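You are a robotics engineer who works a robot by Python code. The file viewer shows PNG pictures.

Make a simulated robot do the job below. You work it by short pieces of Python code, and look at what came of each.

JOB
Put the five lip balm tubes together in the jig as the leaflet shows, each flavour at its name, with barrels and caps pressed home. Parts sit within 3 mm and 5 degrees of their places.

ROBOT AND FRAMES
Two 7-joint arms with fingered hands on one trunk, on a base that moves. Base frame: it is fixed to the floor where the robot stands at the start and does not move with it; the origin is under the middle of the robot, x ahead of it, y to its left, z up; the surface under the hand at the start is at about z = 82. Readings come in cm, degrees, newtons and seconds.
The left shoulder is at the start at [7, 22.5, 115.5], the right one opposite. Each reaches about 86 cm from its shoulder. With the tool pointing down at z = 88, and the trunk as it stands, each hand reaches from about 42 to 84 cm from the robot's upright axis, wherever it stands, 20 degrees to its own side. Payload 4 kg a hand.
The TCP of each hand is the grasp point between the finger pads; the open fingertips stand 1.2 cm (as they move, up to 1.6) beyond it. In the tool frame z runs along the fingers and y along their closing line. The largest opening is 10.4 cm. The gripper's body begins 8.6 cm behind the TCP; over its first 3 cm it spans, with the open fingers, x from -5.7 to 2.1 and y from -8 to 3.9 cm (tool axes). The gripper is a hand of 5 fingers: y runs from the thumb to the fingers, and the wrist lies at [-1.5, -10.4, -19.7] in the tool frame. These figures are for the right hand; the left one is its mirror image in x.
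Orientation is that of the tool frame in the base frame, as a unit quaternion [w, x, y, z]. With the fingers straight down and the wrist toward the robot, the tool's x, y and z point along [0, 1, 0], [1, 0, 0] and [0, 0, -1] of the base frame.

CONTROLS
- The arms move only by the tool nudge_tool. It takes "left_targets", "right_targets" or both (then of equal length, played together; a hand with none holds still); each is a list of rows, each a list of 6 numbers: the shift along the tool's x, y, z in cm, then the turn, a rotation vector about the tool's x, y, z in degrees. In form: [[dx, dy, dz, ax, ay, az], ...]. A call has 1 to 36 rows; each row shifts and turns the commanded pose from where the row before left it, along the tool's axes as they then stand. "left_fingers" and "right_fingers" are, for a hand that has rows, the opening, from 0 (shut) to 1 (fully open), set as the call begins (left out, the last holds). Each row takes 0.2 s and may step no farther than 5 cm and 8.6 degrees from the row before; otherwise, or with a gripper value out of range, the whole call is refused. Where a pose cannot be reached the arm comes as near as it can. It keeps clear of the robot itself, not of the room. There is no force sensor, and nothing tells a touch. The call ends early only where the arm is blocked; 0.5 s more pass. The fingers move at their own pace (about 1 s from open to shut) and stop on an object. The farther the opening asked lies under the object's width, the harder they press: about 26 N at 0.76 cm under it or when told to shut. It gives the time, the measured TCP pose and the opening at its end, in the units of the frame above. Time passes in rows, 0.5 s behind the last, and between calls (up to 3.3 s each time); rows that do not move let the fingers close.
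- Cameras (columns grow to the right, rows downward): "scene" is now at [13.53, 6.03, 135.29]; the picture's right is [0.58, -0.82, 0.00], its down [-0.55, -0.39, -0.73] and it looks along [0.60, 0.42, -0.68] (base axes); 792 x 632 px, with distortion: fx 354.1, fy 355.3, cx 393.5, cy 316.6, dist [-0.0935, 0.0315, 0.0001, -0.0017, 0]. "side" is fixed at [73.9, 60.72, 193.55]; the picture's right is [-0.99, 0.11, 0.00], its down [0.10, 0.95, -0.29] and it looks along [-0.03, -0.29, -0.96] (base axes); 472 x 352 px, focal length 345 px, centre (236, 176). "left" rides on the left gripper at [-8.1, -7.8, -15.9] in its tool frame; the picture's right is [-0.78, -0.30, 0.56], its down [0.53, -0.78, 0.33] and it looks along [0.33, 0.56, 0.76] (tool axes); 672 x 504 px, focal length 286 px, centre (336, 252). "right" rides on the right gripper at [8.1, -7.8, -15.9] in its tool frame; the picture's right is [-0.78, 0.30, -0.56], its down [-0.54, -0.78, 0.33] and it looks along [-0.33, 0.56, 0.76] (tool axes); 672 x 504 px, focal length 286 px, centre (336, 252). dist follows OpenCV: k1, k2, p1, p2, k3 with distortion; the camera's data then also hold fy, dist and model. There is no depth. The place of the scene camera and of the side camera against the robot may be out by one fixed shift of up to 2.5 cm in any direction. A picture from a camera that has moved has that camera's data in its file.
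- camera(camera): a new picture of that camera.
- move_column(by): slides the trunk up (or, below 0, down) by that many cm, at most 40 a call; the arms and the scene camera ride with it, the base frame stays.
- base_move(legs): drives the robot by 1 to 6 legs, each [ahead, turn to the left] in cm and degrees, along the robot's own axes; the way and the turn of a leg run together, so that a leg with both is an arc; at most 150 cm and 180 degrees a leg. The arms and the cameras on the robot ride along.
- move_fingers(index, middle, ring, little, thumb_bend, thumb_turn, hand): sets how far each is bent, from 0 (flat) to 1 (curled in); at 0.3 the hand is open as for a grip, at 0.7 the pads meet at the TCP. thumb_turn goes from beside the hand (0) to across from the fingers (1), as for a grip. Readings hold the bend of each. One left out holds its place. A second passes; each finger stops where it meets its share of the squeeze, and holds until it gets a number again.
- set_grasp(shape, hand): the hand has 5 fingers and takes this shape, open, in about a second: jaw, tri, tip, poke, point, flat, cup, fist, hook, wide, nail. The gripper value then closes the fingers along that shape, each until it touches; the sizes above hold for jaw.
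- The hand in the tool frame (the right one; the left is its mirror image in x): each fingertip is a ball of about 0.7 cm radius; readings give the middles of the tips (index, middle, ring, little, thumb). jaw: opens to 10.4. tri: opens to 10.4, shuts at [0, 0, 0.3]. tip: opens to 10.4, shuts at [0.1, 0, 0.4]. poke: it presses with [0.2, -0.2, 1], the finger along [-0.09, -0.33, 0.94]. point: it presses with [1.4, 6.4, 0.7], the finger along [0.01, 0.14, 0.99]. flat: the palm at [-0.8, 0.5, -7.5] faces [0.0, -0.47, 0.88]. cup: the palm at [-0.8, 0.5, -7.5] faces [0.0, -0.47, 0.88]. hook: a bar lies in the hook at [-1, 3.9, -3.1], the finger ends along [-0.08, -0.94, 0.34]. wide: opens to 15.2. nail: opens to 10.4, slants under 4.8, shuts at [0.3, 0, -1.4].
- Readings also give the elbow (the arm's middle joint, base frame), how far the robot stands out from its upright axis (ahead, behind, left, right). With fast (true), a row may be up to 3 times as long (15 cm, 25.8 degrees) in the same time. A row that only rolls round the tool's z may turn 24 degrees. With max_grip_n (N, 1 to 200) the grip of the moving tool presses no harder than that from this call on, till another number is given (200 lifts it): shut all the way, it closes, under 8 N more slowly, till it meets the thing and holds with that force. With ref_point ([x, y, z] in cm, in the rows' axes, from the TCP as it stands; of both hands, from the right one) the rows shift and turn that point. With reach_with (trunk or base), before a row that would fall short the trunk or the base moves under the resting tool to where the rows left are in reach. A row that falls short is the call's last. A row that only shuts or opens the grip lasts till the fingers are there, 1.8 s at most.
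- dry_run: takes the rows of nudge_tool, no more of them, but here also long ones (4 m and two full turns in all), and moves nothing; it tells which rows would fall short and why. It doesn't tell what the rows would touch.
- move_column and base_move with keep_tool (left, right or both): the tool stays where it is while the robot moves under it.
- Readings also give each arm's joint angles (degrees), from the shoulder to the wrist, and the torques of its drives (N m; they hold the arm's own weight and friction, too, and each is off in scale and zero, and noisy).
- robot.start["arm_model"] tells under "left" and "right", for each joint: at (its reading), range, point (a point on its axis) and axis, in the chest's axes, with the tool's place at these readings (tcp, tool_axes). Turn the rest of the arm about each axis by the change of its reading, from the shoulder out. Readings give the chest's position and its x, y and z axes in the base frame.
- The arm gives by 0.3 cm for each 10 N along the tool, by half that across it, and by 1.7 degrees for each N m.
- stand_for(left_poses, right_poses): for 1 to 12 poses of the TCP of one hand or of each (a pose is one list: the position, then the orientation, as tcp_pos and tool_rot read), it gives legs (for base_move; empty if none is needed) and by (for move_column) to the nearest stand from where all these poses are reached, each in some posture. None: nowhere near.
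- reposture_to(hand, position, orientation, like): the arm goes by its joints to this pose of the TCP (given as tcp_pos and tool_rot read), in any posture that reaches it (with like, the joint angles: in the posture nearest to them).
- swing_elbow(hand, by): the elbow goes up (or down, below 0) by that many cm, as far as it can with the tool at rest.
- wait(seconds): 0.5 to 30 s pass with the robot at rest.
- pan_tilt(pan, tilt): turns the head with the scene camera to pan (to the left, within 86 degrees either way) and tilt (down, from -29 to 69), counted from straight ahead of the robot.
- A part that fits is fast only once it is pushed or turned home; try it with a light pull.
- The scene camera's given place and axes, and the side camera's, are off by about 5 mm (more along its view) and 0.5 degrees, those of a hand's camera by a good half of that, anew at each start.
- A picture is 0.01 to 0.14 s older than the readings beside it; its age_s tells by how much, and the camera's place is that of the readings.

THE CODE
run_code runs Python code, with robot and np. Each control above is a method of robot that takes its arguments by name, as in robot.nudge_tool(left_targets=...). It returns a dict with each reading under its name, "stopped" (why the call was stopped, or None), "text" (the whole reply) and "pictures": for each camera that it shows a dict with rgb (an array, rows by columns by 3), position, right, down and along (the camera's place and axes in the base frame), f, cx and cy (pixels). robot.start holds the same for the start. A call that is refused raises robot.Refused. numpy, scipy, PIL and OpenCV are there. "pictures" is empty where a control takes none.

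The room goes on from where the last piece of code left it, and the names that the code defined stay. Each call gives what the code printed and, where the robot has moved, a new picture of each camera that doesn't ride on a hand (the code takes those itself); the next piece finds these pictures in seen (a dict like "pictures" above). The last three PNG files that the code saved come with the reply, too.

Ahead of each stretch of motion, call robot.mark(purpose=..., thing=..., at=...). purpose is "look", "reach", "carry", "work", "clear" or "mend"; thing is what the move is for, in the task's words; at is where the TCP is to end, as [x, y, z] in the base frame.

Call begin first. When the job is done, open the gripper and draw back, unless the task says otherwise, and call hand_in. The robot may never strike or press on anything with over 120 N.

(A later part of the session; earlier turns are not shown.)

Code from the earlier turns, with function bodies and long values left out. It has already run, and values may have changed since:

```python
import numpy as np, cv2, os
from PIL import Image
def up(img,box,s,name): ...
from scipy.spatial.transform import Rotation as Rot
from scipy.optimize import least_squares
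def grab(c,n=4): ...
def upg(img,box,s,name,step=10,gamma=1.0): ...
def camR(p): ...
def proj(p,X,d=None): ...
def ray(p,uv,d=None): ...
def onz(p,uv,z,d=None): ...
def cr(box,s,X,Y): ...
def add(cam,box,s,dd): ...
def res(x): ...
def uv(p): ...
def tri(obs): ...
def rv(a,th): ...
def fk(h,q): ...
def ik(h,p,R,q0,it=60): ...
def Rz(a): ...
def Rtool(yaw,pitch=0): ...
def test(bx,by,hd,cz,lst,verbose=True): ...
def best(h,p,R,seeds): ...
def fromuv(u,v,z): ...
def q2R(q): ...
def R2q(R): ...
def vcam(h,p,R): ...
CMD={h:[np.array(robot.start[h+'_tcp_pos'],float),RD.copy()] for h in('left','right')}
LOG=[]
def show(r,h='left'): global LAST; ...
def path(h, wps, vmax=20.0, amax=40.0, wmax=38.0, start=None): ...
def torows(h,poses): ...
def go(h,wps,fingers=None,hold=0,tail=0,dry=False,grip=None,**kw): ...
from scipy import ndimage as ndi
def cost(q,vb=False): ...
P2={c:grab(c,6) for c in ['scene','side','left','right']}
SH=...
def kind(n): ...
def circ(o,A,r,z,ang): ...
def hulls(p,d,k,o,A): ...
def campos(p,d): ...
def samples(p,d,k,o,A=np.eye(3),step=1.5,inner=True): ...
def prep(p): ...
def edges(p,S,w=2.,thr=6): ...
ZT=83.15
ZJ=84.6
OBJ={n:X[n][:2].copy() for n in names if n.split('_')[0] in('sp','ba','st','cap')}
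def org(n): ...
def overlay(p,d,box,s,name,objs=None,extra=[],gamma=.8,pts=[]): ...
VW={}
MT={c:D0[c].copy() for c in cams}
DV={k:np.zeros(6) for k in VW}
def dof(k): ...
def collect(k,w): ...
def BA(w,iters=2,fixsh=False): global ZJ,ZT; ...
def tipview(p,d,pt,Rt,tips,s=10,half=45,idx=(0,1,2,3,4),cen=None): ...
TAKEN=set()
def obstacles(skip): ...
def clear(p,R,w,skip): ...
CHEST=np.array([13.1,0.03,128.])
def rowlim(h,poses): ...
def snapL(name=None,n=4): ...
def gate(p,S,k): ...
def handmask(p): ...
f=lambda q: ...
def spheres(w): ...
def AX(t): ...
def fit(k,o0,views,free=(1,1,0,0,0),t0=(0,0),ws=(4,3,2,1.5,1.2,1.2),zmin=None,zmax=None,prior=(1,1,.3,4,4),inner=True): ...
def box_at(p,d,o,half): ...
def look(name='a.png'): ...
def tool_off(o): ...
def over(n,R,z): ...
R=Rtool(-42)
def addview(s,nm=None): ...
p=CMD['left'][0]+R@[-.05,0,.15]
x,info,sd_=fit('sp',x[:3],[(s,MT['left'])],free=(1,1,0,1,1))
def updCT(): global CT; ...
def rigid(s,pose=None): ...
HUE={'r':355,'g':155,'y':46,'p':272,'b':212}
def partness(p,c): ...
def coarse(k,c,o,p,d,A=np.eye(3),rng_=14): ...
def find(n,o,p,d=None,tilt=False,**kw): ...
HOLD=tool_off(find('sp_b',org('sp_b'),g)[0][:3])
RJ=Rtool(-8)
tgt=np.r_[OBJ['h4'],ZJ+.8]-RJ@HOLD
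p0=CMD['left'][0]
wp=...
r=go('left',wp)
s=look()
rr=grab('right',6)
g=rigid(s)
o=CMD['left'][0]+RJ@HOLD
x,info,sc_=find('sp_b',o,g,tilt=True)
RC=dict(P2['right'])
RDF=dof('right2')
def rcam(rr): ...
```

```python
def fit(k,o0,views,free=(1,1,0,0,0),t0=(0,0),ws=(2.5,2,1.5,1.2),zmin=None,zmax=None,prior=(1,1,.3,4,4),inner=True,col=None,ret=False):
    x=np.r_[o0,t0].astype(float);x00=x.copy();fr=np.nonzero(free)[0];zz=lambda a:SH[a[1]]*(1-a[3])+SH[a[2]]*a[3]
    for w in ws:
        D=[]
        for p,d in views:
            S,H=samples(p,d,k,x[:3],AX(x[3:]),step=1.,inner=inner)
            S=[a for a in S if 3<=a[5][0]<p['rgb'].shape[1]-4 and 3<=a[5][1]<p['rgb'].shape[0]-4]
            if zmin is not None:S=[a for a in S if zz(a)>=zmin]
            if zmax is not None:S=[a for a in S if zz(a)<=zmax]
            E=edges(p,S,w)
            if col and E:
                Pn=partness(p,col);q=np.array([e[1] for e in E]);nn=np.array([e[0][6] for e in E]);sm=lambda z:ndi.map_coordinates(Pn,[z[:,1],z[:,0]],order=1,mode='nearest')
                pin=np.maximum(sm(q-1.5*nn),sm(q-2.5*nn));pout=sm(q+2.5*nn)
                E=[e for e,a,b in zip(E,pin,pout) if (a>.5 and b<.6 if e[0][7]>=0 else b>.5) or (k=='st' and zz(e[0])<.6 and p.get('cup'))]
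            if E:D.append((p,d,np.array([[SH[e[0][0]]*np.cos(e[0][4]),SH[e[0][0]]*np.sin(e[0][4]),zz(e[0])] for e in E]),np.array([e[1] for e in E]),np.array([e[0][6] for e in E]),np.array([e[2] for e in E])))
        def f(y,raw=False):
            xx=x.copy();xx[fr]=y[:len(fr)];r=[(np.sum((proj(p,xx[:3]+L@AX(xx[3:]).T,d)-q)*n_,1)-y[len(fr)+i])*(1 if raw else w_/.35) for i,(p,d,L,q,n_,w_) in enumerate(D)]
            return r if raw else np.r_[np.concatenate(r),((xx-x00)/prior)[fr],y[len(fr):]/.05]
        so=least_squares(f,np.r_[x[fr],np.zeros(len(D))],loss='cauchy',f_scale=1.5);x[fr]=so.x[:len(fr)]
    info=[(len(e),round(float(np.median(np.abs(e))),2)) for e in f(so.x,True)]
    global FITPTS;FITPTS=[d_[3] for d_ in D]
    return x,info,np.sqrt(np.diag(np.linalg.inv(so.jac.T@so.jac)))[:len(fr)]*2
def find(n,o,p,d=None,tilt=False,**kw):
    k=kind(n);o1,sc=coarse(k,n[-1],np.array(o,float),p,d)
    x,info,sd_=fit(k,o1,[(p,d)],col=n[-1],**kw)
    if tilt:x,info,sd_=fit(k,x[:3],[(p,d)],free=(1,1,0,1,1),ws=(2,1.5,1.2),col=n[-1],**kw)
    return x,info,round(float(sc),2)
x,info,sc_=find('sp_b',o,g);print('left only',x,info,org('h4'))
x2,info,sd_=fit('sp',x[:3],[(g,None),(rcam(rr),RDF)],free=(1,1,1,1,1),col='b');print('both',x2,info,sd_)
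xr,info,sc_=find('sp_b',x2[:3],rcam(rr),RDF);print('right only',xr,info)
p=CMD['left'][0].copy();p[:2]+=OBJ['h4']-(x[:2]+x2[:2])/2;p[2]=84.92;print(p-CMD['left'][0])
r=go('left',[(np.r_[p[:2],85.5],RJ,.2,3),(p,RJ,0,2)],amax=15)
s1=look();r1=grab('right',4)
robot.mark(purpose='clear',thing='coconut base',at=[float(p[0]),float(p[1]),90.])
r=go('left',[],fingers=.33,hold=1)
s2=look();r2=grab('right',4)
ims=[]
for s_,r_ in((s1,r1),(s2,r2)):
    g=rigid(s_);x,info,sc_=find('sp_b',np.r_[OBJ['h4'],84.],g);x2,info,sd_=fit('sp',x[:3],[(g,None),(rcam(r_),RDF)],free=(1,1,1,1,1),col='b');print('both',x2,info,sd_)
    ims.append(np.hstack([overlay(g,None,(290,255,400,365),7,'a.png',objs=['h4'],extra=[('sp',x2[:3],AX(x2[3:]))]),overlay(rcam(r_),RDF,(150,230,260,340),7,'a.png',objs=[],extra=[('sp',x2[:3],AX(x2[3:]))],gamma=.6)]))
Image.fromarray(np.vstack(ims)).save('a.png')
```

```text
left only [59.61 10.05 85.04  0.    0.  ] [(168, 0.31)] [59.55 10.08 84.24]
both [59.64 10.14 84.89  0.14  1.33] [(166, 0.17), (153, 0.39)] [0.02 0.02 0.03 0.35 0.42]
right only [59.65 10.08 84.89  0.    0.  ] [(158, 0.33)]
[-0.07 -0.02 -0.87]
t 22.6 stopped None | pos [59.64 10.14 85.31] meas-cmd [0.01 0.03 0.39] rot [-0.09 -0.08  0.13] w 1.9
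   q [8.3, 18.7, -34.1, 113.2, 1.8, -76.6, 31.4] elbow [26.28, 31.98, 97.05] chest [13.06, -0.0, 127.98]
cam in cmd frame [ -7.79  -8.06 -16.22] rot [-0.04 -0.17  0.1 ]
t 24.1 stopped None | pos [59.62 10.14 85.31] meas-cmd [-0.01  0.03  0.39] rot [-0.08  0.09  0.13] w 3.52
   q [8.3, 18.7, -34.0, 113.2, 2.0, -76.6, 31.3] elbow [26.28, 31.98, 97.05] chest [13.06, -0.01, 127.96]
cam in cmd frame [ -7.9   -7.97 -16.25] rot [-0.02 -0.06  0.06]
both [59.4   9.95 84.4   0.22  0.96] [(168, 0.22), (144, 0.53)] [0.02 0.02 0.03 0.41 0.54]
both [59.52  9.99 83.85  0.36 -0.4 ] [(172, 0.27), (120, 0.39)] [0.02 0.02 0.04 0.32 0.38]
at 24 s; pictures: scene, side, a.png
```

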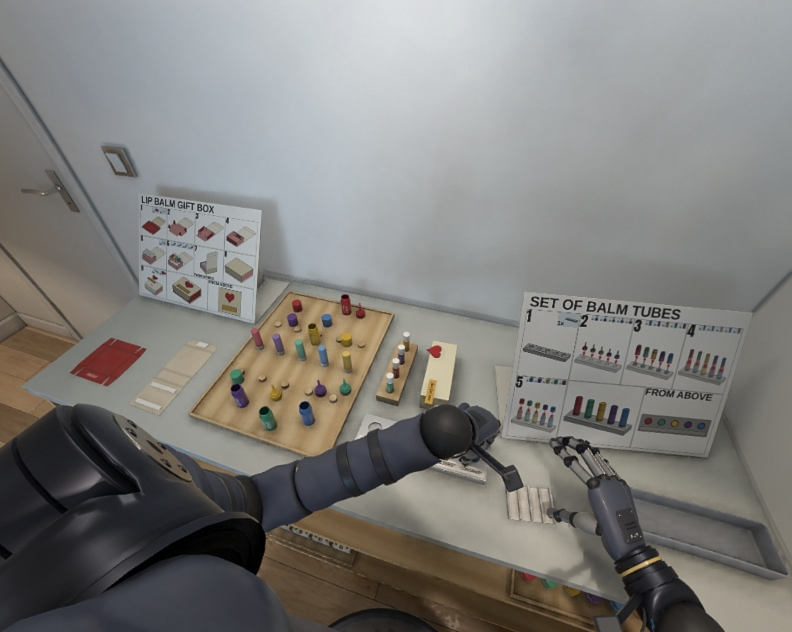

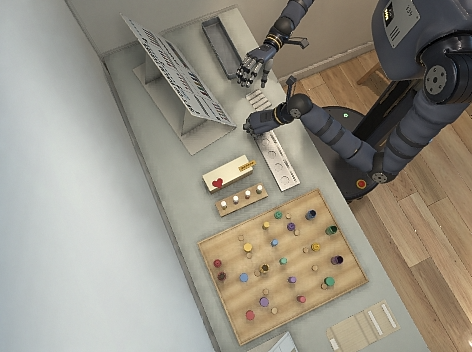

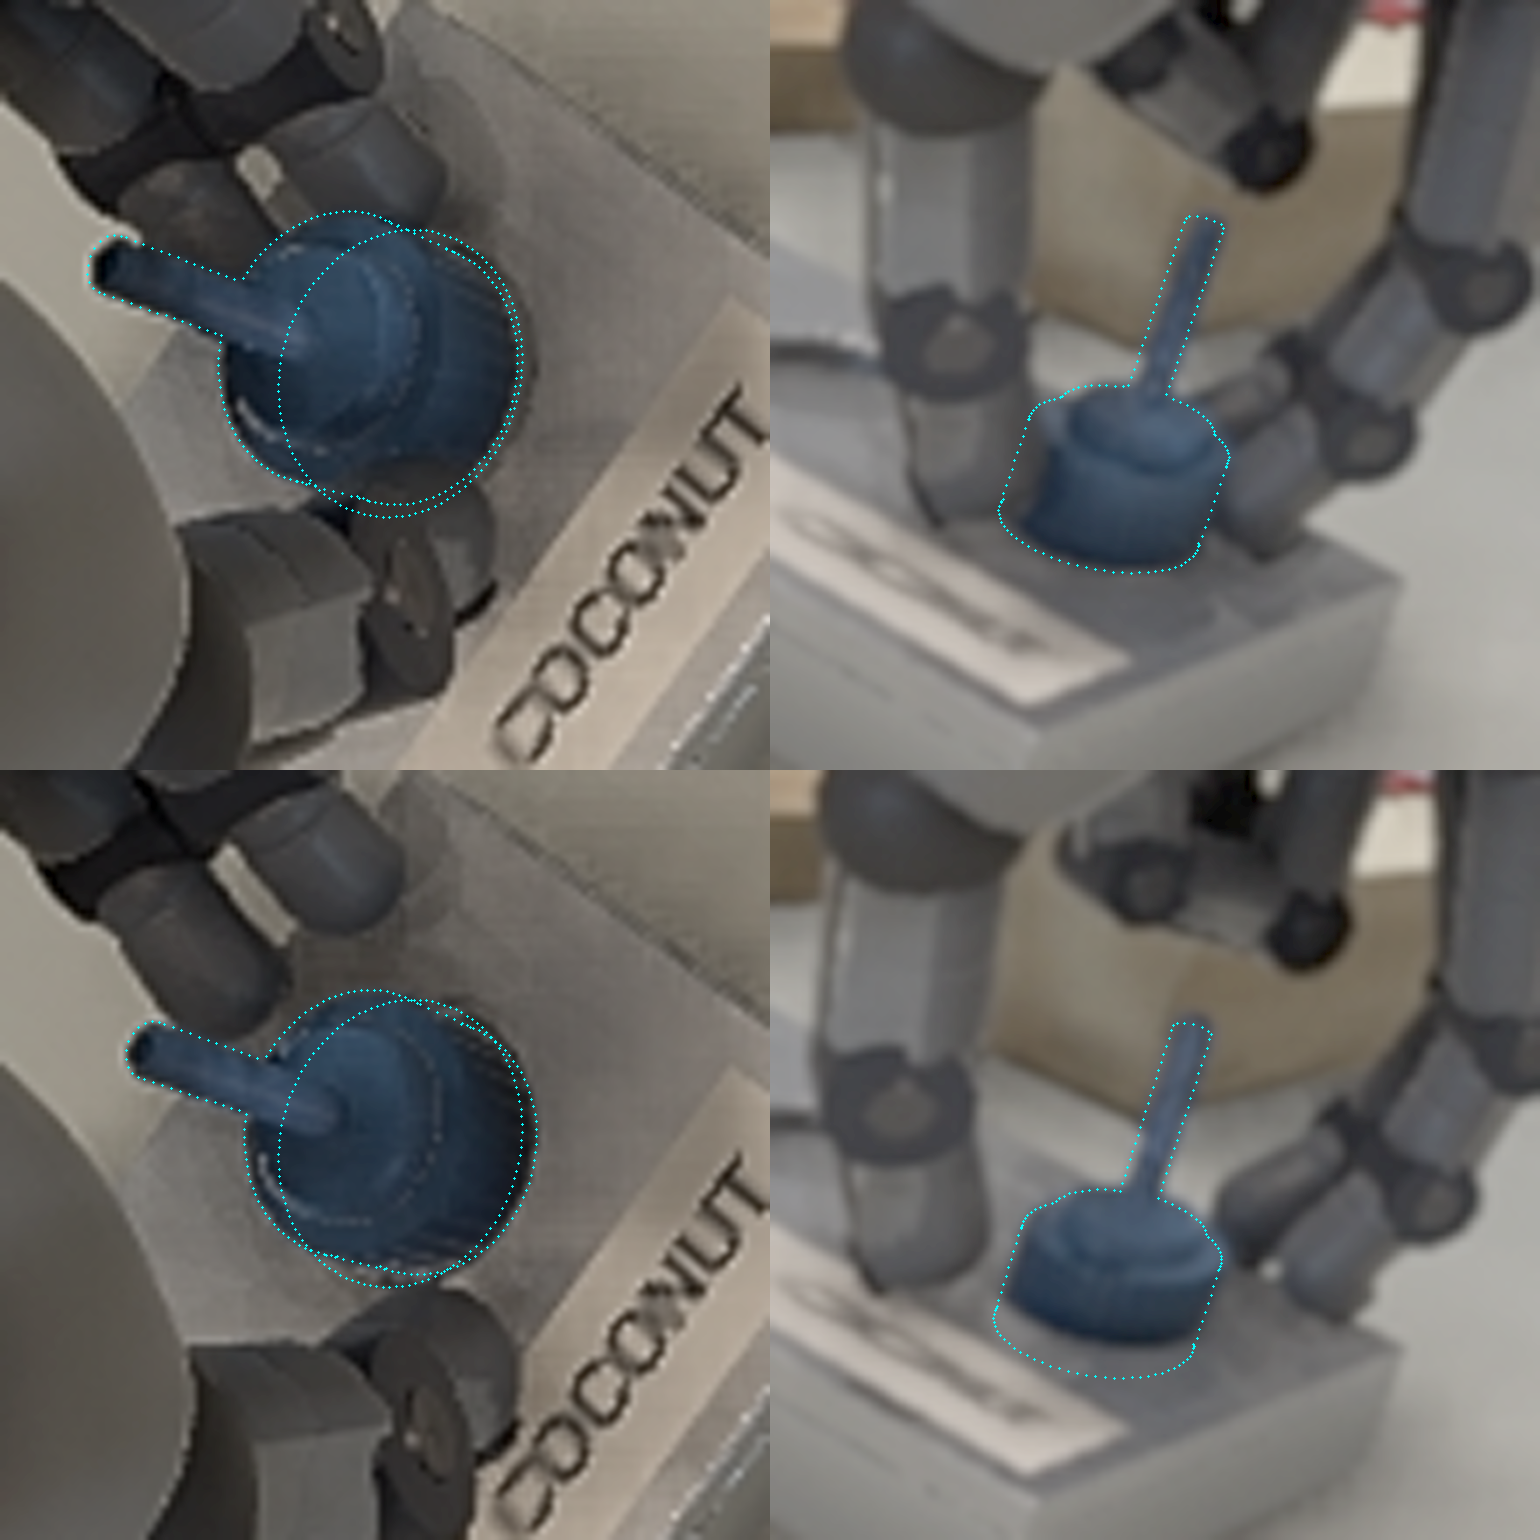

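```python
print(r['text'])
for e in LOG[-4:]:print(e[3]['time'],e[3].get('left_joint torques'),e[3].get('left_fingertips'),[k for k in e[3] if k not in robot.start])
print(np.array([a for a,b in path('left',[(np.r_[p[:2],85.5],RJ,.2,3),(p,RJ,0,2)],amax=15,start=(p+[.07,.02,.87],RJ))]))
```

```text
time: 24.1
left_tcp_pos: [59.62, 10.14, 85.31]
left_tool_rot: [0.0, 0.754, 0.657, -0.001]
left_grip_width: 3.52
left_shape: tri
left_bend: [0.57, 0.59, 0.96, 0.97, 0.57, 1.0]
left_fingertips: [[-0.8, 2.45, 0.42], [0.92, 2.13, 0.3], [2.46, -0.67, -5.75], [3.63, -0.78, -6.31], [0.03, -2.45, 0.29]]
left_joint angles: [8.3, 18.7, -34.0, 113.2, 2.0, -76.6, 31.3]
left_joint torques: [7.43, 1.54, 1.84, 4.29, -0.4, 0.58, -0.06]
left_elbow: [26.28, 31.98, 97.05]
right_tcp_pos: [59.83, -3.44, 91.62]
right_tool_rot: [0.029, 0.361, 0.824, 0.435]
right_grip_width: 10.37
right_shape: jaw
right_bend: [0.3, 0.3, 0.3, 0.3, 0.3, 0.97]
right_fingertips: [[0.58, 5.78, 0.25], [-1.06, 5.89, 0.46], [-2.78, 5.9, -0.06], [-4.29, 5.73, -1.91], [0.07, -5.84, 0.19]]
right_joint angles: [14.4, 43.0, -54.7, 103.8, -150.4, -9.6, -157.5]
right_joint torques: [8.09, 4.96, 4.67, 4.77, 0.05, -1.24, -0.01]
right_elbow: [27.62, -43.86, 103.73]
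left joints allow a turn about the tool's z of: [230.0, -60.0]
trunk travel left (down, up): [-77.5, 16.5]
robot x, y, heading: [12.87, 0.13, 0.1]
stands out: [53.5, 27.0, 39.3, 51.8]
chest position: [13.06, -0.01, 127.96]
chest axes: [[1.0, -0.0002, 0.0008], [0.0002, 1.0, 0.0002], [-0.0008, -0.0002, 1.0]]
head pan, tilt: [35.2, 42.7]
21.9 [8.58, 0.12, 2.19, 5.76, -0.47, 0.74, 0.03] [[-0.91, 1.47, 0.38], [0.89, 1.42, 0.3], [2.48, -0.4, -6.56], [3.61, -0.58, -6.96], [0.06, -1.87, 0.32]] ["left joints allow a turn about the tool's z of"]
21.9 [8.58, 0.12, 2.19, 5.76, -0.47, 0.74, 0.03] [[-0.91, 1.47, 0.38], [0.89, 1.42, 0.3], [2.48, -0.4, -6.56], [3.61, -0.58, -6.96], [0.06, -1.87, 0.32]] ["left joints allow a turn about the tool's z of"]
22.6 [7.34, 0.36, 1.64, 3.69, -0.11, 0.45, -0.08] [[-0.91, 1.47, 0.38], [0.89, 1.42, 0.3], [2.48, -0.4, -6.56], [3.61, -0.58, -6.96], [0.06, -1.87, 0.32]] ["left joints allow a turn about the tool's z of"]
24.1 [7.43, 1.54, 1.84, 4.29, -0.4, 0.58, -0.06] [[-0.8, 2.45, 0.42], [0.92, 2.13, 0.3], [2.46, -0.67, -5.75], [3.63, -0.78, -6.31], [0.03, -2.45, 0.29]] ["left joints allow a turn about the tool's z of"]
[[59.64 10.12 85.54]
 [59.63 10.11 85.16]
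 [59.63 10.11 84.92]]
at 24 s; pictures: none, as the robot has not moved
```

```python
NAME={'r':'cherry','g':'mint','y':'vanilla','p':'berry','b':'coconut'};PART={'sp':'base','ba':'barrel','st':'balm stick','cap':'cap'};HOLE={'r':'h0','g':'h1','y':'h2','p':'h3','b':'h4'}
def thing(n):return NAME[n[-1]]+' '+PART[kind(n)]
fl=lambda v:[round(float(a),2) for a in v]
ZB=83.85
PLACED={'sp_b':x2[:3].copy()}
GOFF=np.array([-.07,-.05,0])
def travel(p1,R1,zs,up=2.,down=2.,vdown=7):
    p0=CMD['left'][0];za=max(zs,p0[2]+.5)
    return [(p0+[0,0,min(up,(za-p0[2])*.5)],None,0,8),(np.r_[p0[:2],za],None,min(3,(za-p0[2])*.45),15),(np.r_[p1[:2],max(zs,p1[2]+down+1)],R1,3),(p1+[0,0,down],R1,0,13),(p1,R1,0,vdown)]
def reach(n,yaw,zh,zg,zs=93,fingers=None,hold=0,pic='a.png'):
    R=Rtool(yaw);p=over(n,R,zh);robot.mark(purpose='reach',thing=thing(n),at=fl([p[0],p[1],zg]))
    r=go('left',travel(p,R,zs),fingers=fingers,hold=hold);assert not r['stopped']
    return measure(n,pic)
def measure(n,pic='a.png'):
    s=look();g=rigid(s);x,info,sc_=find(n,org(n),g)
    print(n,'found',x[:3],'shift',x[:2]-OBJ[n],info,sc_,'tool',tool_off(x[:3]))
    overlay(g,None,(240,210,460,430),4,pic,objs=[m for m in OBJ if m not in TAKEN and m!=n],extra=[(kind(n),x[:3],np.eye(3))])
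    return x[:3],sc_,s
skip=set(TAKEN)
for c,ys in(('p',range(0,31,5)),('y',range(-75,-39,5)),('g',range(-85,-44,5))):
    n='sp_'+c;skip.add(n);p=np.r_[OBJ[n],ZT+1.1]
    print(n,[(yaw,round(float(d),1),o,int(ik('left',p-CHEST,Rtool(yaw),[10,30,-20,100,40,-70,-10],60)[2])) for yaw in ys for d,o in [clear(p,Rtool(yaw),3.5,skip)]])
xo,sc_,s=reach('sp_p',10,86.8,ZT+1.1)
```

```text
sp_p [(0, 0.8, 'pg_6', 36), (5, 1.0, 'pg_6', 34), (10, 1.2, 'ba_b', 33), (15, 1.0, 'ba_b', 32), (20, 1.0, 'ba_b', 31), (25, 1.0, 'ba_b', 30), (30, 1.0, 'ba_b', 30)]
sp_y [(-75, 1.8, 'pg_7', 35), (-70, 1.6, 'pg_7', 38), (-65, 1.3, 'pg_7', 41), (-60, 1.1, 'pg_7', 40), (-55, 0.9, 'pg_7', 38), (-50, 0.7, 'pg_7', 35), (-45, 0.5, 'pg_7', 33), (-40, 0.3, 'pg_7', 30)]
sp_g [(-85, 1.3, 'st_y', 31), (-80, 1.1, 'st_y', 34), (-75, 0.8, 'st_y', 37), (-70, 0.6, 'st_y', 40), (-65, 0.4, 'st_y', 43), (-60, 0.2, 'st_y', 47), (-55, 0.1, 'st_y', 50), (-50, 0.0, 'st_y', 53), (-45, -0.1, 'st_y', 51)]
t 27.9 stopped None | pos [53.77 44.91 86.83] meas-cmd [0.13 0.07 0.03] rot [ 0.13  0.34 -0.34] w 3.45
   q [-23.4, 42.2, 17.6, 113.3, 36.1, -59.7, 15.2] elbow [12.19, 45.27, 105.35] chest [13.12, 0.01, 127.87]
cam in cmd frame [ -7.85  -7.95 -15.91] rot [ 0.16  0.23 -0.12]
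sp_p found [54.03 45.13 83.1 ] shift [0.43 0.37] [(67, 0.19)] 0.66 tool [0.22 0.44 3.7 ]
at 28 s; pictures: scene, side, a.png
```

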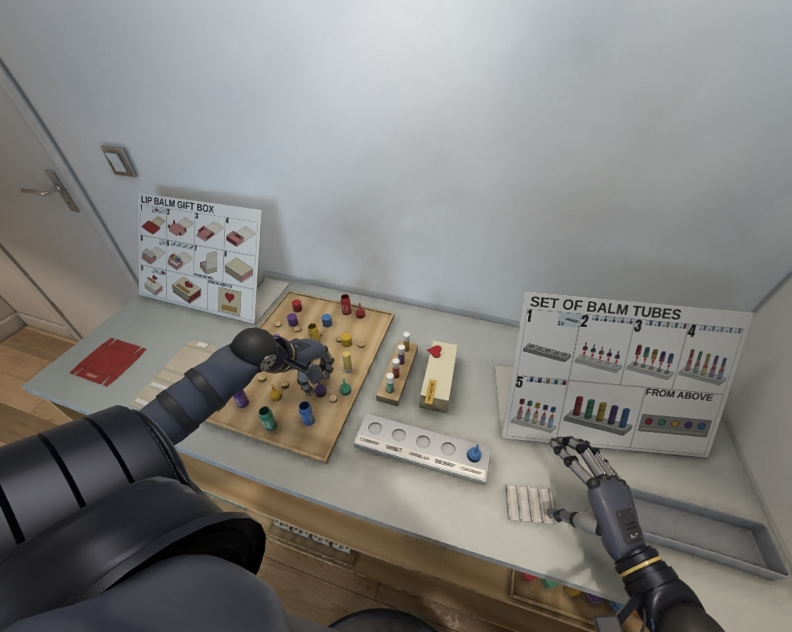

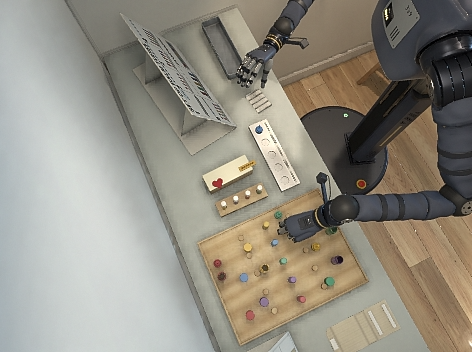

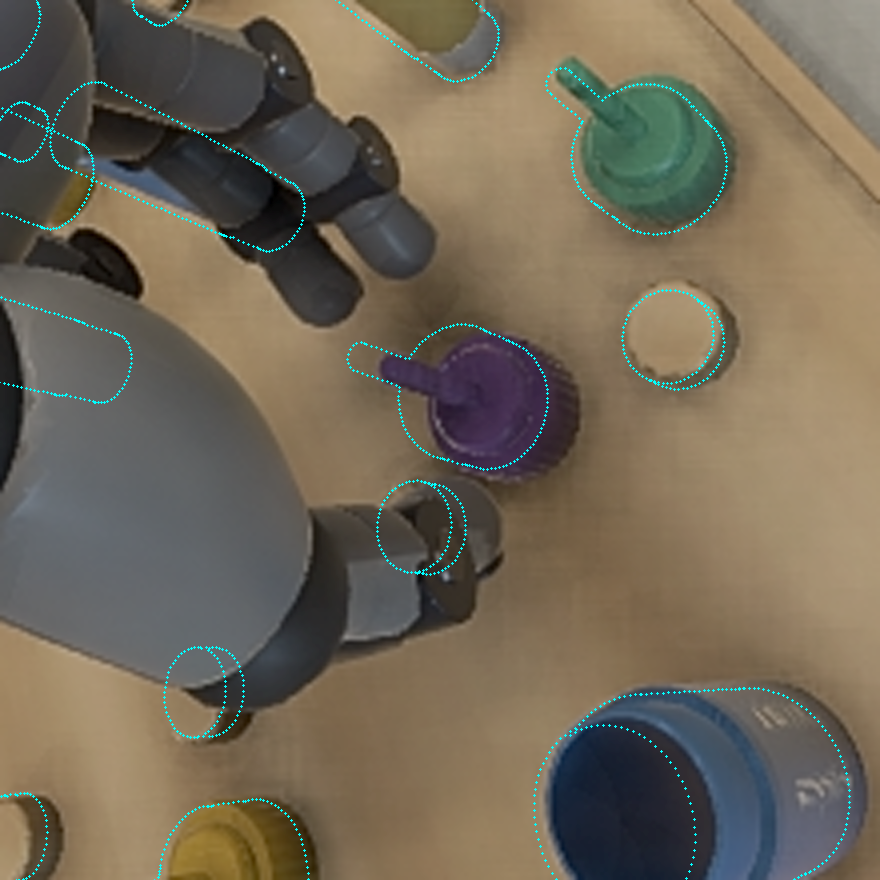

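```python
for k in('left0','left2','right1','right2'):
    p_=VW[k];hsv=cv2.cvtColor(p_['rgb'].astype(np.float32)/255,cv2.COLOR_RGB2HSV);out=[]
    for n in OBJ:
        if kind(n) in('h','pg') or n=='sp_r':continue
        q=np.round(proj(p_,org(n)+[0,0,{'sp':1,'ba':3,'st':4,'cap':1.5}[kind(n)]],dof(k))[0]).astype(int)
        if 3<q[0]<668 and 3<q[1]<500:out.append((n,np.round(np.median(hsv[q[1]-2:q[1]+3,q[0]-2:q[0]+3].reshape(-1,3),0)*[1,100,100]).astype(int).tolist()))
    print(k,out)
hsv=cv2.cvtColor(s['rgb'].astype(np.float32)/255,cv2.COLOR_RGB2HSV)
for nm,q in dict(pur=(365,310),pur2=(380,315),grn=(405,245),yel=(300,420),tray=(410,340),tray2=(350,290),peg=(410,293),sty=(345,213),bab=(440,400)).items():print(nm,hsv[q[1],q[0]])
```

```text
left0 [('ba_b', [216, 52, 44]), ('ba_g', [129, 42, 10]), ('ba_p', [269, 46, 34]), ('ba_r', [358, 66, 41]), ('ba_y', [42, 78, 42]), ('cap_b', [213, 48, 46]), ('cap_g', [147, 43, 46]), ('cap_p', [24, 12, 20]), ('cap_r', [240, 5, 22]), ('cap_y', [43, 71, 67]), ('sp_b', [213, 51, 37]), ('sp_g', [147, 44, 39]), ('sp_p', [277, 39, 34]), ('sp_y', [42, 69, 58]), ('st_b', [214, 41, 46]), ('st_g', [157, 31, 40]), ('st_p', [266, 31, 38]), ('st_r', [354, 47, 44]), ('st_y', [45, 50, 48]), ('sp_r0', [358, 66, 40])]
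left2 [('ba_b', [30, 37, 16]), ('ba_g', [41, 35, 17]), ('ba_p', [294, 35, 9]), ('ba_r', [357, 66, 40]), ('ba_y', [43, 75, 46]), ('cap_b', [212, 49, 51]), ('cap_g', [144, 38, 44]), ('cap_p', [275, 42, 39]), ('cap_r', [358, 66, 51]), ('cap_y', [43, 72, 68]), ('sp_b', [213, 53, 45]), ('sp_g', [143, 37, 41]), ('sp_p', [280, 32, 33]), ('sp_y', [41, 64, 56]), ('st_b', [213, 41, 49]), ('st_g', [161, 32, 41]), ('st_p', [267, 30, 39]), ('st_r', [355, 47, 42]), ('st_y', [47, 49, 48]), ('sp_r0', [358, 66, 42])]
right1 [('ba_b', [216, 46, 38]), ('ba_g', [158, 43, 30]), ('ba_p', [259, 38, 28]), ('ba_r', [356, 53, 41]), ('ba_y', [213, 33, 35]), ('cap_b', [44, 48, 44]), ('cap_g', [153, 46, 26]), ('cap_p', [267, 41, 25]), ('cap_r', [213, 37, 38]), ('cap_y', [43, 62, 39]), ('sp_b', [215, 41, 32]), ('sp_g', [160, 46, 31]), ('sp_p', [274, 40, 18]), ('sp_y', [43, 72, 38]), ('st_b', [214, 42, 43]), ('st_g', [166, 31, 35]), ('st_p', [267, 29, 35]), ('st_r', [351, 44, 40]), ('st_y', [45, 45, 45]), ('sp_r0', [5, 42, 30])]
right2 [('ba_r', [331, 34, 38]), ('ba_y', [43, 71, 41]), ('cap_b', [215, 36, 27]), ('cap_p', [209, 26, 29]), ('cap_r', [47, 43, 47]), ('cap_y', [41, 66, 39]), ('sp_b', [245, 31, 27]), ('sp_g', [157, 48, 26]), ('sp_p', [278, 44, 16]), ('st_b', [214, 41, 41]), ('st_g', [162, 31, 34]), ('st_p', [269, 30, 33]), ('st_r', [353, 47, 36]), ('st_y', [45, 48, 41]), ('sp_r0', [326, 37, 22])]
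pur [278.57   0.49   0.22]
pur2 [343.64   0.31   0.14]
grn [145.33   0.45   0.4 ]
yel [39.72  0.83  0.34]
tray [33.06  0.4   0.49]
tray2 [34.62  0.46  0.22]
peg [34.43  0.42  0.57]
sty [45.96  0.49  0.38]
bab [320.     0.04   0.29]
at 28 s; pictures: none, as the robot has not moved
```

```python
HR={'r':(356,17),'g':(145,38),'p':(298,48),'b':(214,24)}
def partness(p,c,k=None):
    key='pq'+c
    if key not in p:
        hsv=cv2.cvtColor(cv2.GaussianBlur(p['rgb'].astype(np.float32)/255,(0,0),.7),cv2.COLOR_RGB2HSV);h,sa=hsv[...,0],hsv[...,1]
        if c=='y':m=np.maximum(np.clip((h-39.5)/3,0,1)*(h<65)*np.clip((sa-.28)/.1,0,1),(h>30)*(h<65)*np.clip((sa-.52)/.1,0,1))
        else:m=np.clip((HR[c][1]+4-np.abs((h-HR[c][0]+180)%360-180))/8,0,1)*np.clip((sa-.13)/.1,0,1)
        p[key]=m.astype(np.float32)
    return p[key]
def coarse(k,c,o,p,d,A=np.eye(3),rng_=14):
    S,H=samples(p,d,k,o,A,step=1.,inner=False);q=np.array([a[5] for a in S]);n_=np.array([a[6] for a in S]);Pn=partness(p,c);F=prep(p)
    sh=np.array([(i,j) for i in np.arange(-rng_,rng_+.1,1.) for j in np.arange(-rng_,rng_+.1,1.)]);Q=q[None]+sh[:,None]
    sm=lambda im,z:ndi.map_coordinates(im,[z[...,1],z[...,0]],order=1,mode='nearest')
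    a=sm(Pn,Q-1.6*n_);b=sm(Pn,Q+1.6*n_);G=np.sqrt(sum((sm(f,Q+n_)-sm(f,Q-n_))**2 for f in F))
    sc=(np.clip(a-b,0,1)*.6+a*np.clip(G/25,0,1)*.4).mean(1);i=sc.argmax();mid=o+A[:,2]*1.5
    return onz(p,proj(p,mid,d)[0]+sh[i],mid[2],d)-A[:,2]*1.5,sc[i]
g=rigid(s)
for m in('sp_p','sp_g','sp_y','ba_b','st_y'):
    x,info,sc_=find(m,org(m),g);print(m,x[:2]-OBJ[m],info,sc_)
x,info,sc_=find('sp_p',org('sp_p'),g);xo=x[:3];print(tool_off(xo))
overlay(g,None,(290,240,420,370),7,'a.png',objs=[],extra=[('sp',x[:3],np.eye(3))]);
nm=addview(s)
for w in(3,2,1.5,1.2):o=BA(w,1)
print({k:round(float(v),2) for k,v in SH.items()},ZT,ZJ);print(MT);print({k:DV[k] for k in DV if k[0]=='l'});updCT()
```

```text
sp_p [ 0.05 -0.2 ] [(138, 0.18)] 0.77
sp_g [ 0.08 -0.22] [(162, 0.14)] 0.81
sp_y [-0.   -0.23] [(182, 0.15)] 0.94
ba_b [ 0.02 -0.22] [(152, 0.22)] 0.53
st_y [1.01 0.32] [(131, 0.11)] 0.63
[-0.28 -0.03  3.7 ]
{'z0': 0.0, 'bR': 1.25, 'bH': 1.32, 'bR2': 0.95, 'bH2': 1.63, 'bR3': 0.24, 'bH3': 4.42, 'aR': 1.28, 'aH': 4.4, 'aR2': 1.02, 'aH2': 5.58, 'aRi': 0.98, 'sR': 0.86, 'sH': 1.25, 'sR2': 0.91, 'sH2': 6.01, 'cR': 1.29, 'cH': 2.54, 'hR': 1.39, 'hD': -0.5, 'pR': 0.83, 'pH': 0.59} 83.0945118587579 84.23928040476027
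{'scene': array([ 0.54, -0.09, -2.06, -0.33, -0.36, -0.22]), 'side': array([ 0.33, -1.4 , -1.62,  0.11,  0.17,  0.12]), 'left': array([ 0.08, -0.12,  0.18, -0.21, -0.11,  0.12]), 'right': array([-0.37,  0.12,  0.24,  0.04,  0.09, -0.14])}
{'left0': array([ 0.03, -0.02, -0.02, -0.02, -0.  , -0.05]), 'left2': array([-0.  ,  0.02, -0.06, -0.02, -0.  ,  0.03]), 'left3': array([-0.  ,  0.01, -0.06, -0.01,  0.02,  0.02]), 'left4': array([-0.01,  0.06,  0.08, -0.03, -0.02, -0.01]), 'left10': array([-0.01, -0.09,  0.09,  0.07, -0.  ,  0.03])}
CT [ -8.04  -7.68 -15.82] [[ -8.13  -7.68 -15.81]
 [ -8.06  -7.7  -15.9 ]
 [ -7.92  -7.65 -15.74]]
at 28 s; pictures: a.png
```

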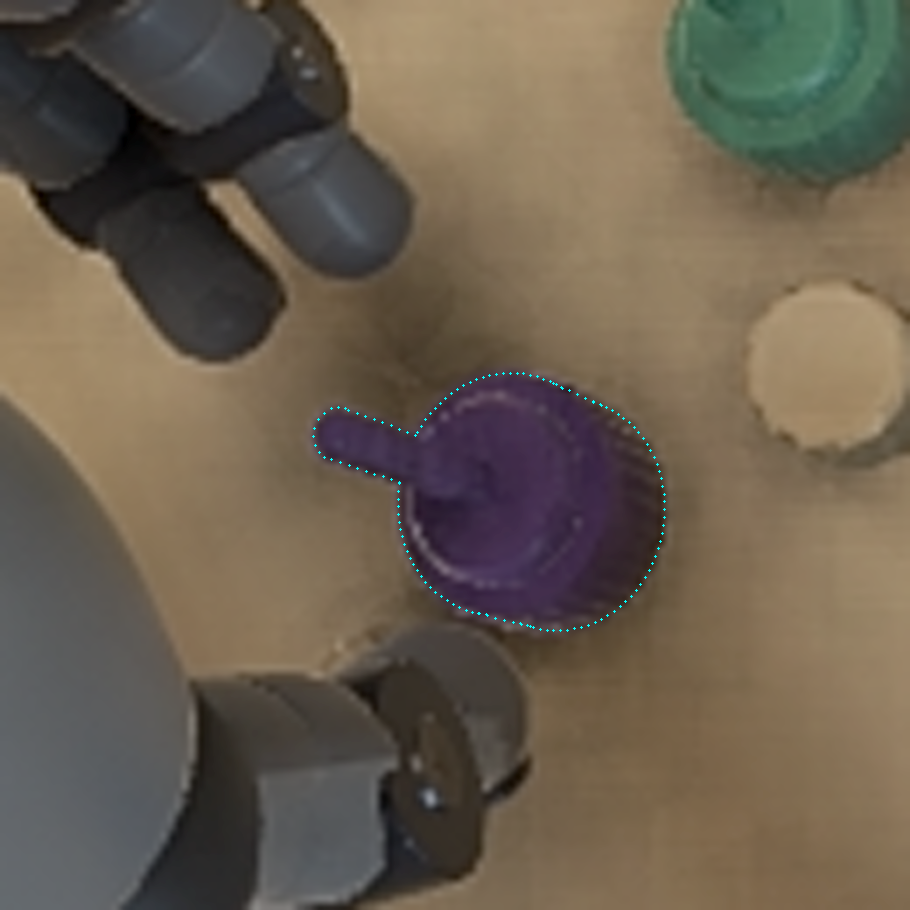

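```python
def grasp(n,xo,zg,force=12,pic='a.png'):
    global HOLD
    R=CMD['left'][1];p=np.r_[(xo-R@GOFF)[:2],zg];p0=CMD['left'][0];h=p0[2]-zg
    r=go('left',[(np.r_[p[:2],zg+h*.55],R,h*.3,6),(p,R,0,4)],amax=20);assert not r['stopped']
    r=go('left',[],fingers=0,grip=force,hold=1)
    s=look();g=rigid(s);x,info,sc_=find(n,xo,g);xt,info,_=fit(kind(n),x[:3],[(g,None)],free=(1,1,0,1,1),col=n[-1])
    HOLD=tool_off(x[:3]);print(n,'held',HOLD,'tilt',xt[3:],info,sc_,'tips',np.array(r['left_fingertips'])[[0,1,4]].tolist())
    overlay(g,None,(260,230,420,390),5,pic,objs=[],extra=[(kind(n),xt[:3],AX(xt[3:]))])
    TAKEN.add(n);return xt,sc_,r['left_grip_width']
def carry(n,xy,zbot,zs,zend,R=None):
    R=RJ if R is None else R;tgt=np.r_[xy,zbot]-R@HOLD;robot.mark(purpose='carry',thing=thing(n),at=fl([tgt[0],tgt[1],zend+HOLD[2]]))
    r=go('left',travel(tgt,R,zs,up=1.5,down=1.5,vdown=5));assert not r['stopped']
def both(n,o=None,pic='b.png',others=(),**kw):
    global g,gr
    s=look();g=rigid(s);gr=rcam(grab('right',5));o=CMD['left'][0]+CMD['left'][1]@HOLD if o is None else o
    x,info,sc_=find(n,o,g,**kw);x2,info2,sd_=fit(kind(n),x[:3],[(g,None),(gr,RDF)],free=(1,1,1,1,1),col=n[-1],ws=(3,2,1.5,1.2),**kw)
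    print(n,'left only',x[:3],sc_,'both',x2,info2,sd_)
    ex=[(kind(n),x2[:3],AX(x2[3:]))]+list(others);mid=x2[:3]+[0,0,1.5]
    Image.fromarray(np.hstack([overlay(g,None,box_at(g,None,mid,70),6,pic,objs=[HOLE[n[-1]]] if kind(n)=='sp' else [],extra=ex),overlay(gr,RDF,box_at(gr,RDF,mid,60),7,pic,objs=[HOLE[n[-1]]] if kind(n)=='sp' else [],extra=ex,gamma=.6)])).save(pic)
    return x,x2
n='sp_p';xo=find(n,org(n),rigid(s))[0][:3]
xt,sc_,w=grasp(n,xo,ZT+1.05)
assert sc_>.5 and 1.6<w<2.3 and np.hypot(*xt[3:])<4
carry(n,OBJ['h3'],ZJ+.9,93,ZJ)
x,x2=both(n);print(OBJ['h3'])
```

```text
t 29.2 stopped None | pos [53.83 44.85 84.35] meas-cmd [0.15 0.18 0.21] rot [ 0.06  0.25 -0.34] w 3.45
   q [-22.6, 40.5, 15.1, 110.0, 34.2, -56.3, 14.2] elbow [12.38, 44.3, 104.53] chest [13.12, -0.0, 127.87]
t 30.3 stopped None | pos [53.83 44.85 84.37] meas-cmd [0.15 0.18 0.23] rot [ 0.06  0.25 -0.34] w 1.78
   q [-22.6, 40.5, 15.1, 110.1, 34.2, -56.4, 14.2] elbow [12.38, 44.3, 104.53] chest [13.12, -0.0, 127.87]
cam in cmd frame [ -7.81  -7.67 -16.05] rot [ 0.16  0.2  -0.23]
sp_p held [-0.15 -0.08  1.05] tilt [0.86 0.33] [(118, 0.22)] 0.49 tips [[-0.93, 1.56, 0.4], [0.92, 1.49, 0.4], [0.03, -1.91, 0.34]]
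Traceback (most recent call last):
  File "code38", line 24, in <module>
    assert sc_>.5 and 1.6<w<2.3 and np.hypot(*xt[3:])<4
           ^^^^^^^^^^^^^^^^^^^^^^^^^^^^^^^^^^^^^^^^^^^^
AssertionError
at 30 s; pictures: scene, side, a.png
```

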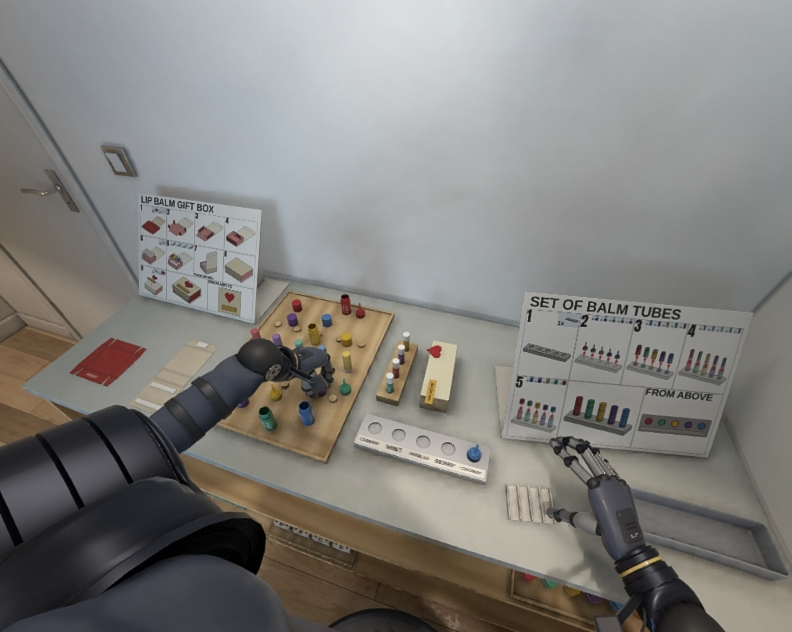

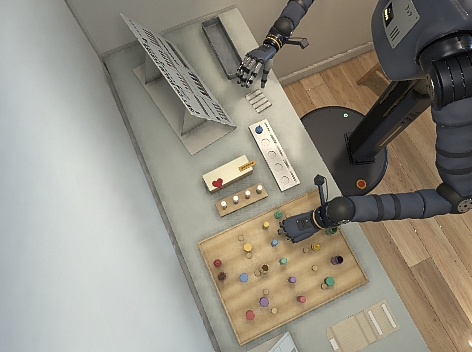

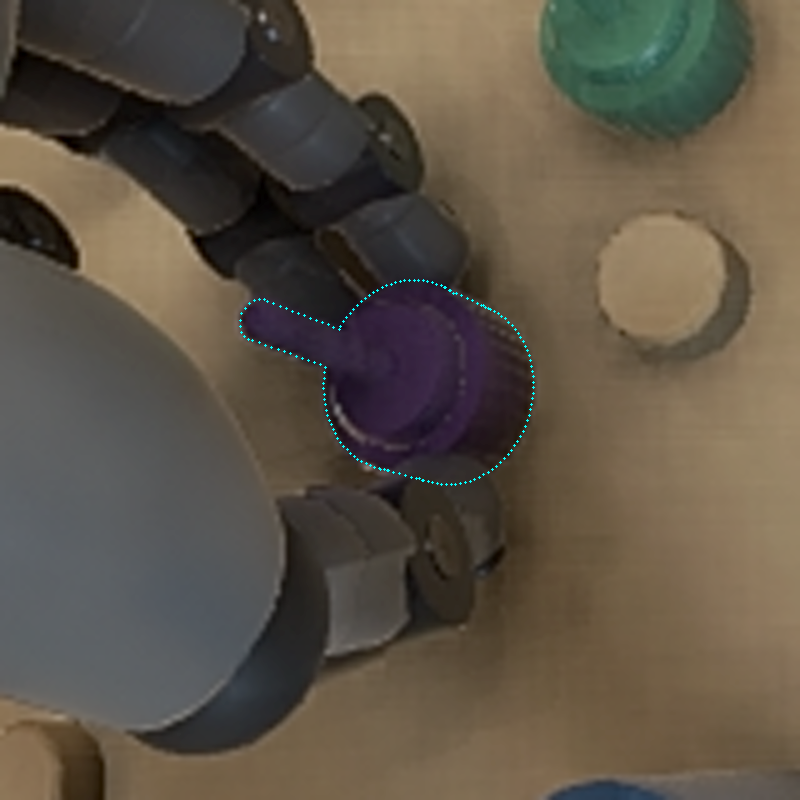

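```python
carry(n,OBJ['h3'],ZJ+.9,93,ZJ)
x,x2=both(n);print(OBJ['h3'])
```

```text
t 33.9 stopped None | pos [58.28 15.05 86.29] meas-cmd [0.21 0.1  0.1 ] rot [ 0.    0.   -0.19] w 1.57
   q [4.0, 25.3, -28.6, 119.2, 7.2, -76.0, 29.3] elbow [24.02, 35.97, 98.12] chest [13.13, -0.0, 127.87]
cam in cmd frame [ -7.95  -7.81 -15.95] rot [ 0.1  -0.05 -0.05]
sp_p left only [57.97 14.78 85.14] 0.58 both [58.06 14.88 84.94  0.74  0.72] [(152, 0.14), (136, 0.25)] [0.02 0.02 0.02 0.31 0.32]
[57.97 14.81]
at 34 s; pictures: scene, side, b.png
```

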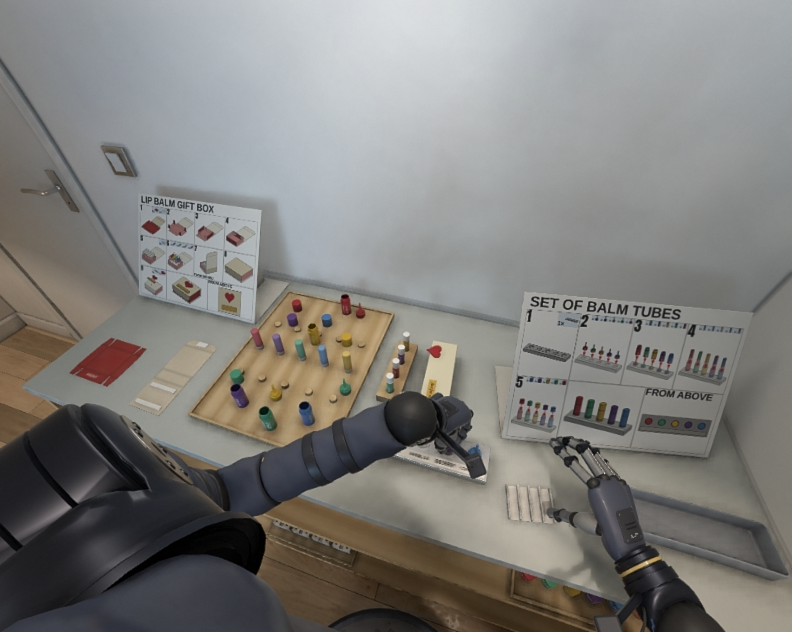

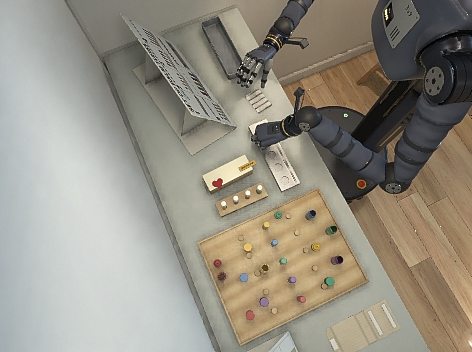

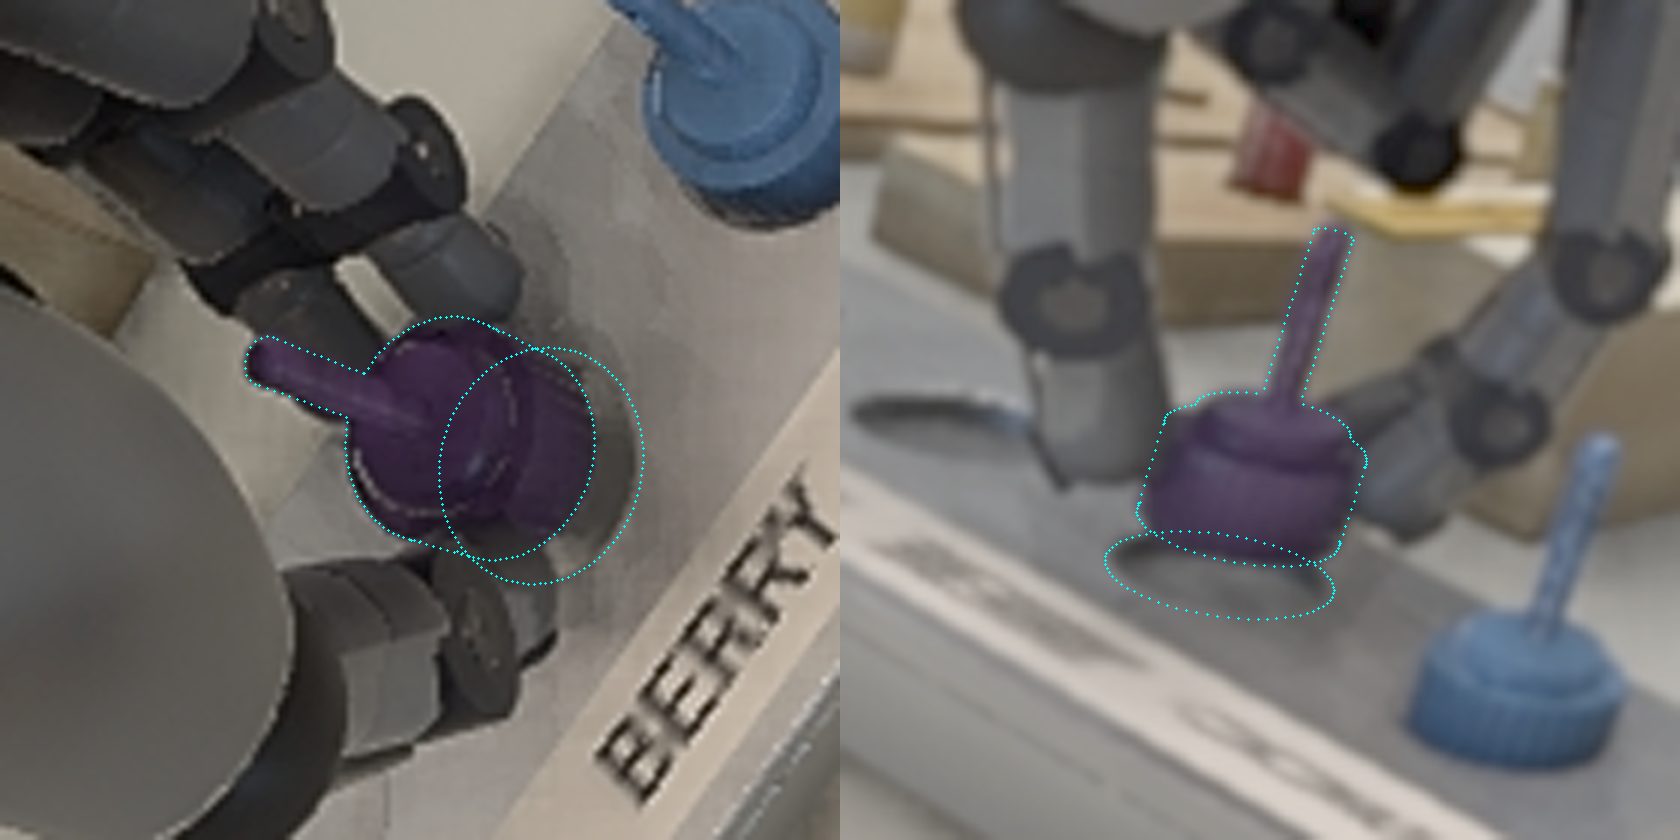

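```python
def setbase(n,x,x2):
    R=CMD['left'][1];p=CMD['left'][0].copy();p[:2]+=OBJ[HOLE[n[-1]]]-(x[:2]*.35+x2[:2]*.65);p[2]=ZJ+1.1;h=CMD['left'][0][2]-p[2]
    r=go('left',[(p+[0,0,h*.6],R,h*.3,3),(p,R,0,2)],amax=15);assert not r['stopped']
    robot.mark(purpose='clear',thing=thing(n),at=fl([p[0],p[1],91]))
    r=go('left',[],fingers=.33,hold=1)
    x,x2=both(n,np.r_[OBJ[HOLE[n[-1]]],ZB],zmin=.6);PLACED[n]=x2[:3].copy();return x2
x2=setbase(n,x,x2)
assert x2[2]<84.0 and np.hypot(*x2[3:])<2.5
n='sp_y';xo,sc_,s=reach(n,-55,86.8,ZT+1.05)
```

```text
t 34.9 stopped None | pos [58.18 15.02 85.59] meas-cmd [0.17 0.11 0.25] rot [ 0.08 -0.09 -0.19] w 1.67
   q [3.3, 25.3, -28.7, 118.4, 6.8, -74.6, 29.4] elbow [23.67, 35.69, 97.79] chest [13.12, -0.01, 127.87]
t 36.4 stopped None | pos [58.18 15.01 85.58] meas-cmd [0.17 0.1  0.24] rot [ 0.08 -0.09 -0.19] w 3.49
   q [3.3, 25.3, -28.7, 118.4, 6.8, -74.6, 29.4] elbow [23.67, 35.69, 97.79] chest [13.12, -0.01, 127.87]
cam in cmd frame [ -7.98  -7.89 -16.05] rot [ 0.05 -0.05  0.01]
sp_p left only [57.99 14.74 83.85] 0.73 both [57.96 14.71 83.91 -0.15 -0.07] [(120, 0.1), (117, 0.21)] [0.02 0.02 0.03 0.3  0.31]
t 40.4 stopped None | pos [47.05 51.98 86.73] meas-cmd [ 0.04 -0.01 -0.07] rot [-0.18 -0.18 -0.09] w 3.5
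   q [-29.0, 58.2, 24.6, 85.4, 100.3, -71.4, -81.4] elbow [13.59, 51.03, 112.74] chest [13.0, -0.01, 128.07]
cam in cmd frame [ -8.04  -8.11 -15.83] rot [-0.23 -0.13 -0.06]
sp_y found [47.24 51.89 83.09] shift [ 0.32 -0.1 ] [(146, 0.29)] 0.73 tool [0.14 0.21 3.71]
at 40 s; pictures: scene, side, b.png, a.png
```

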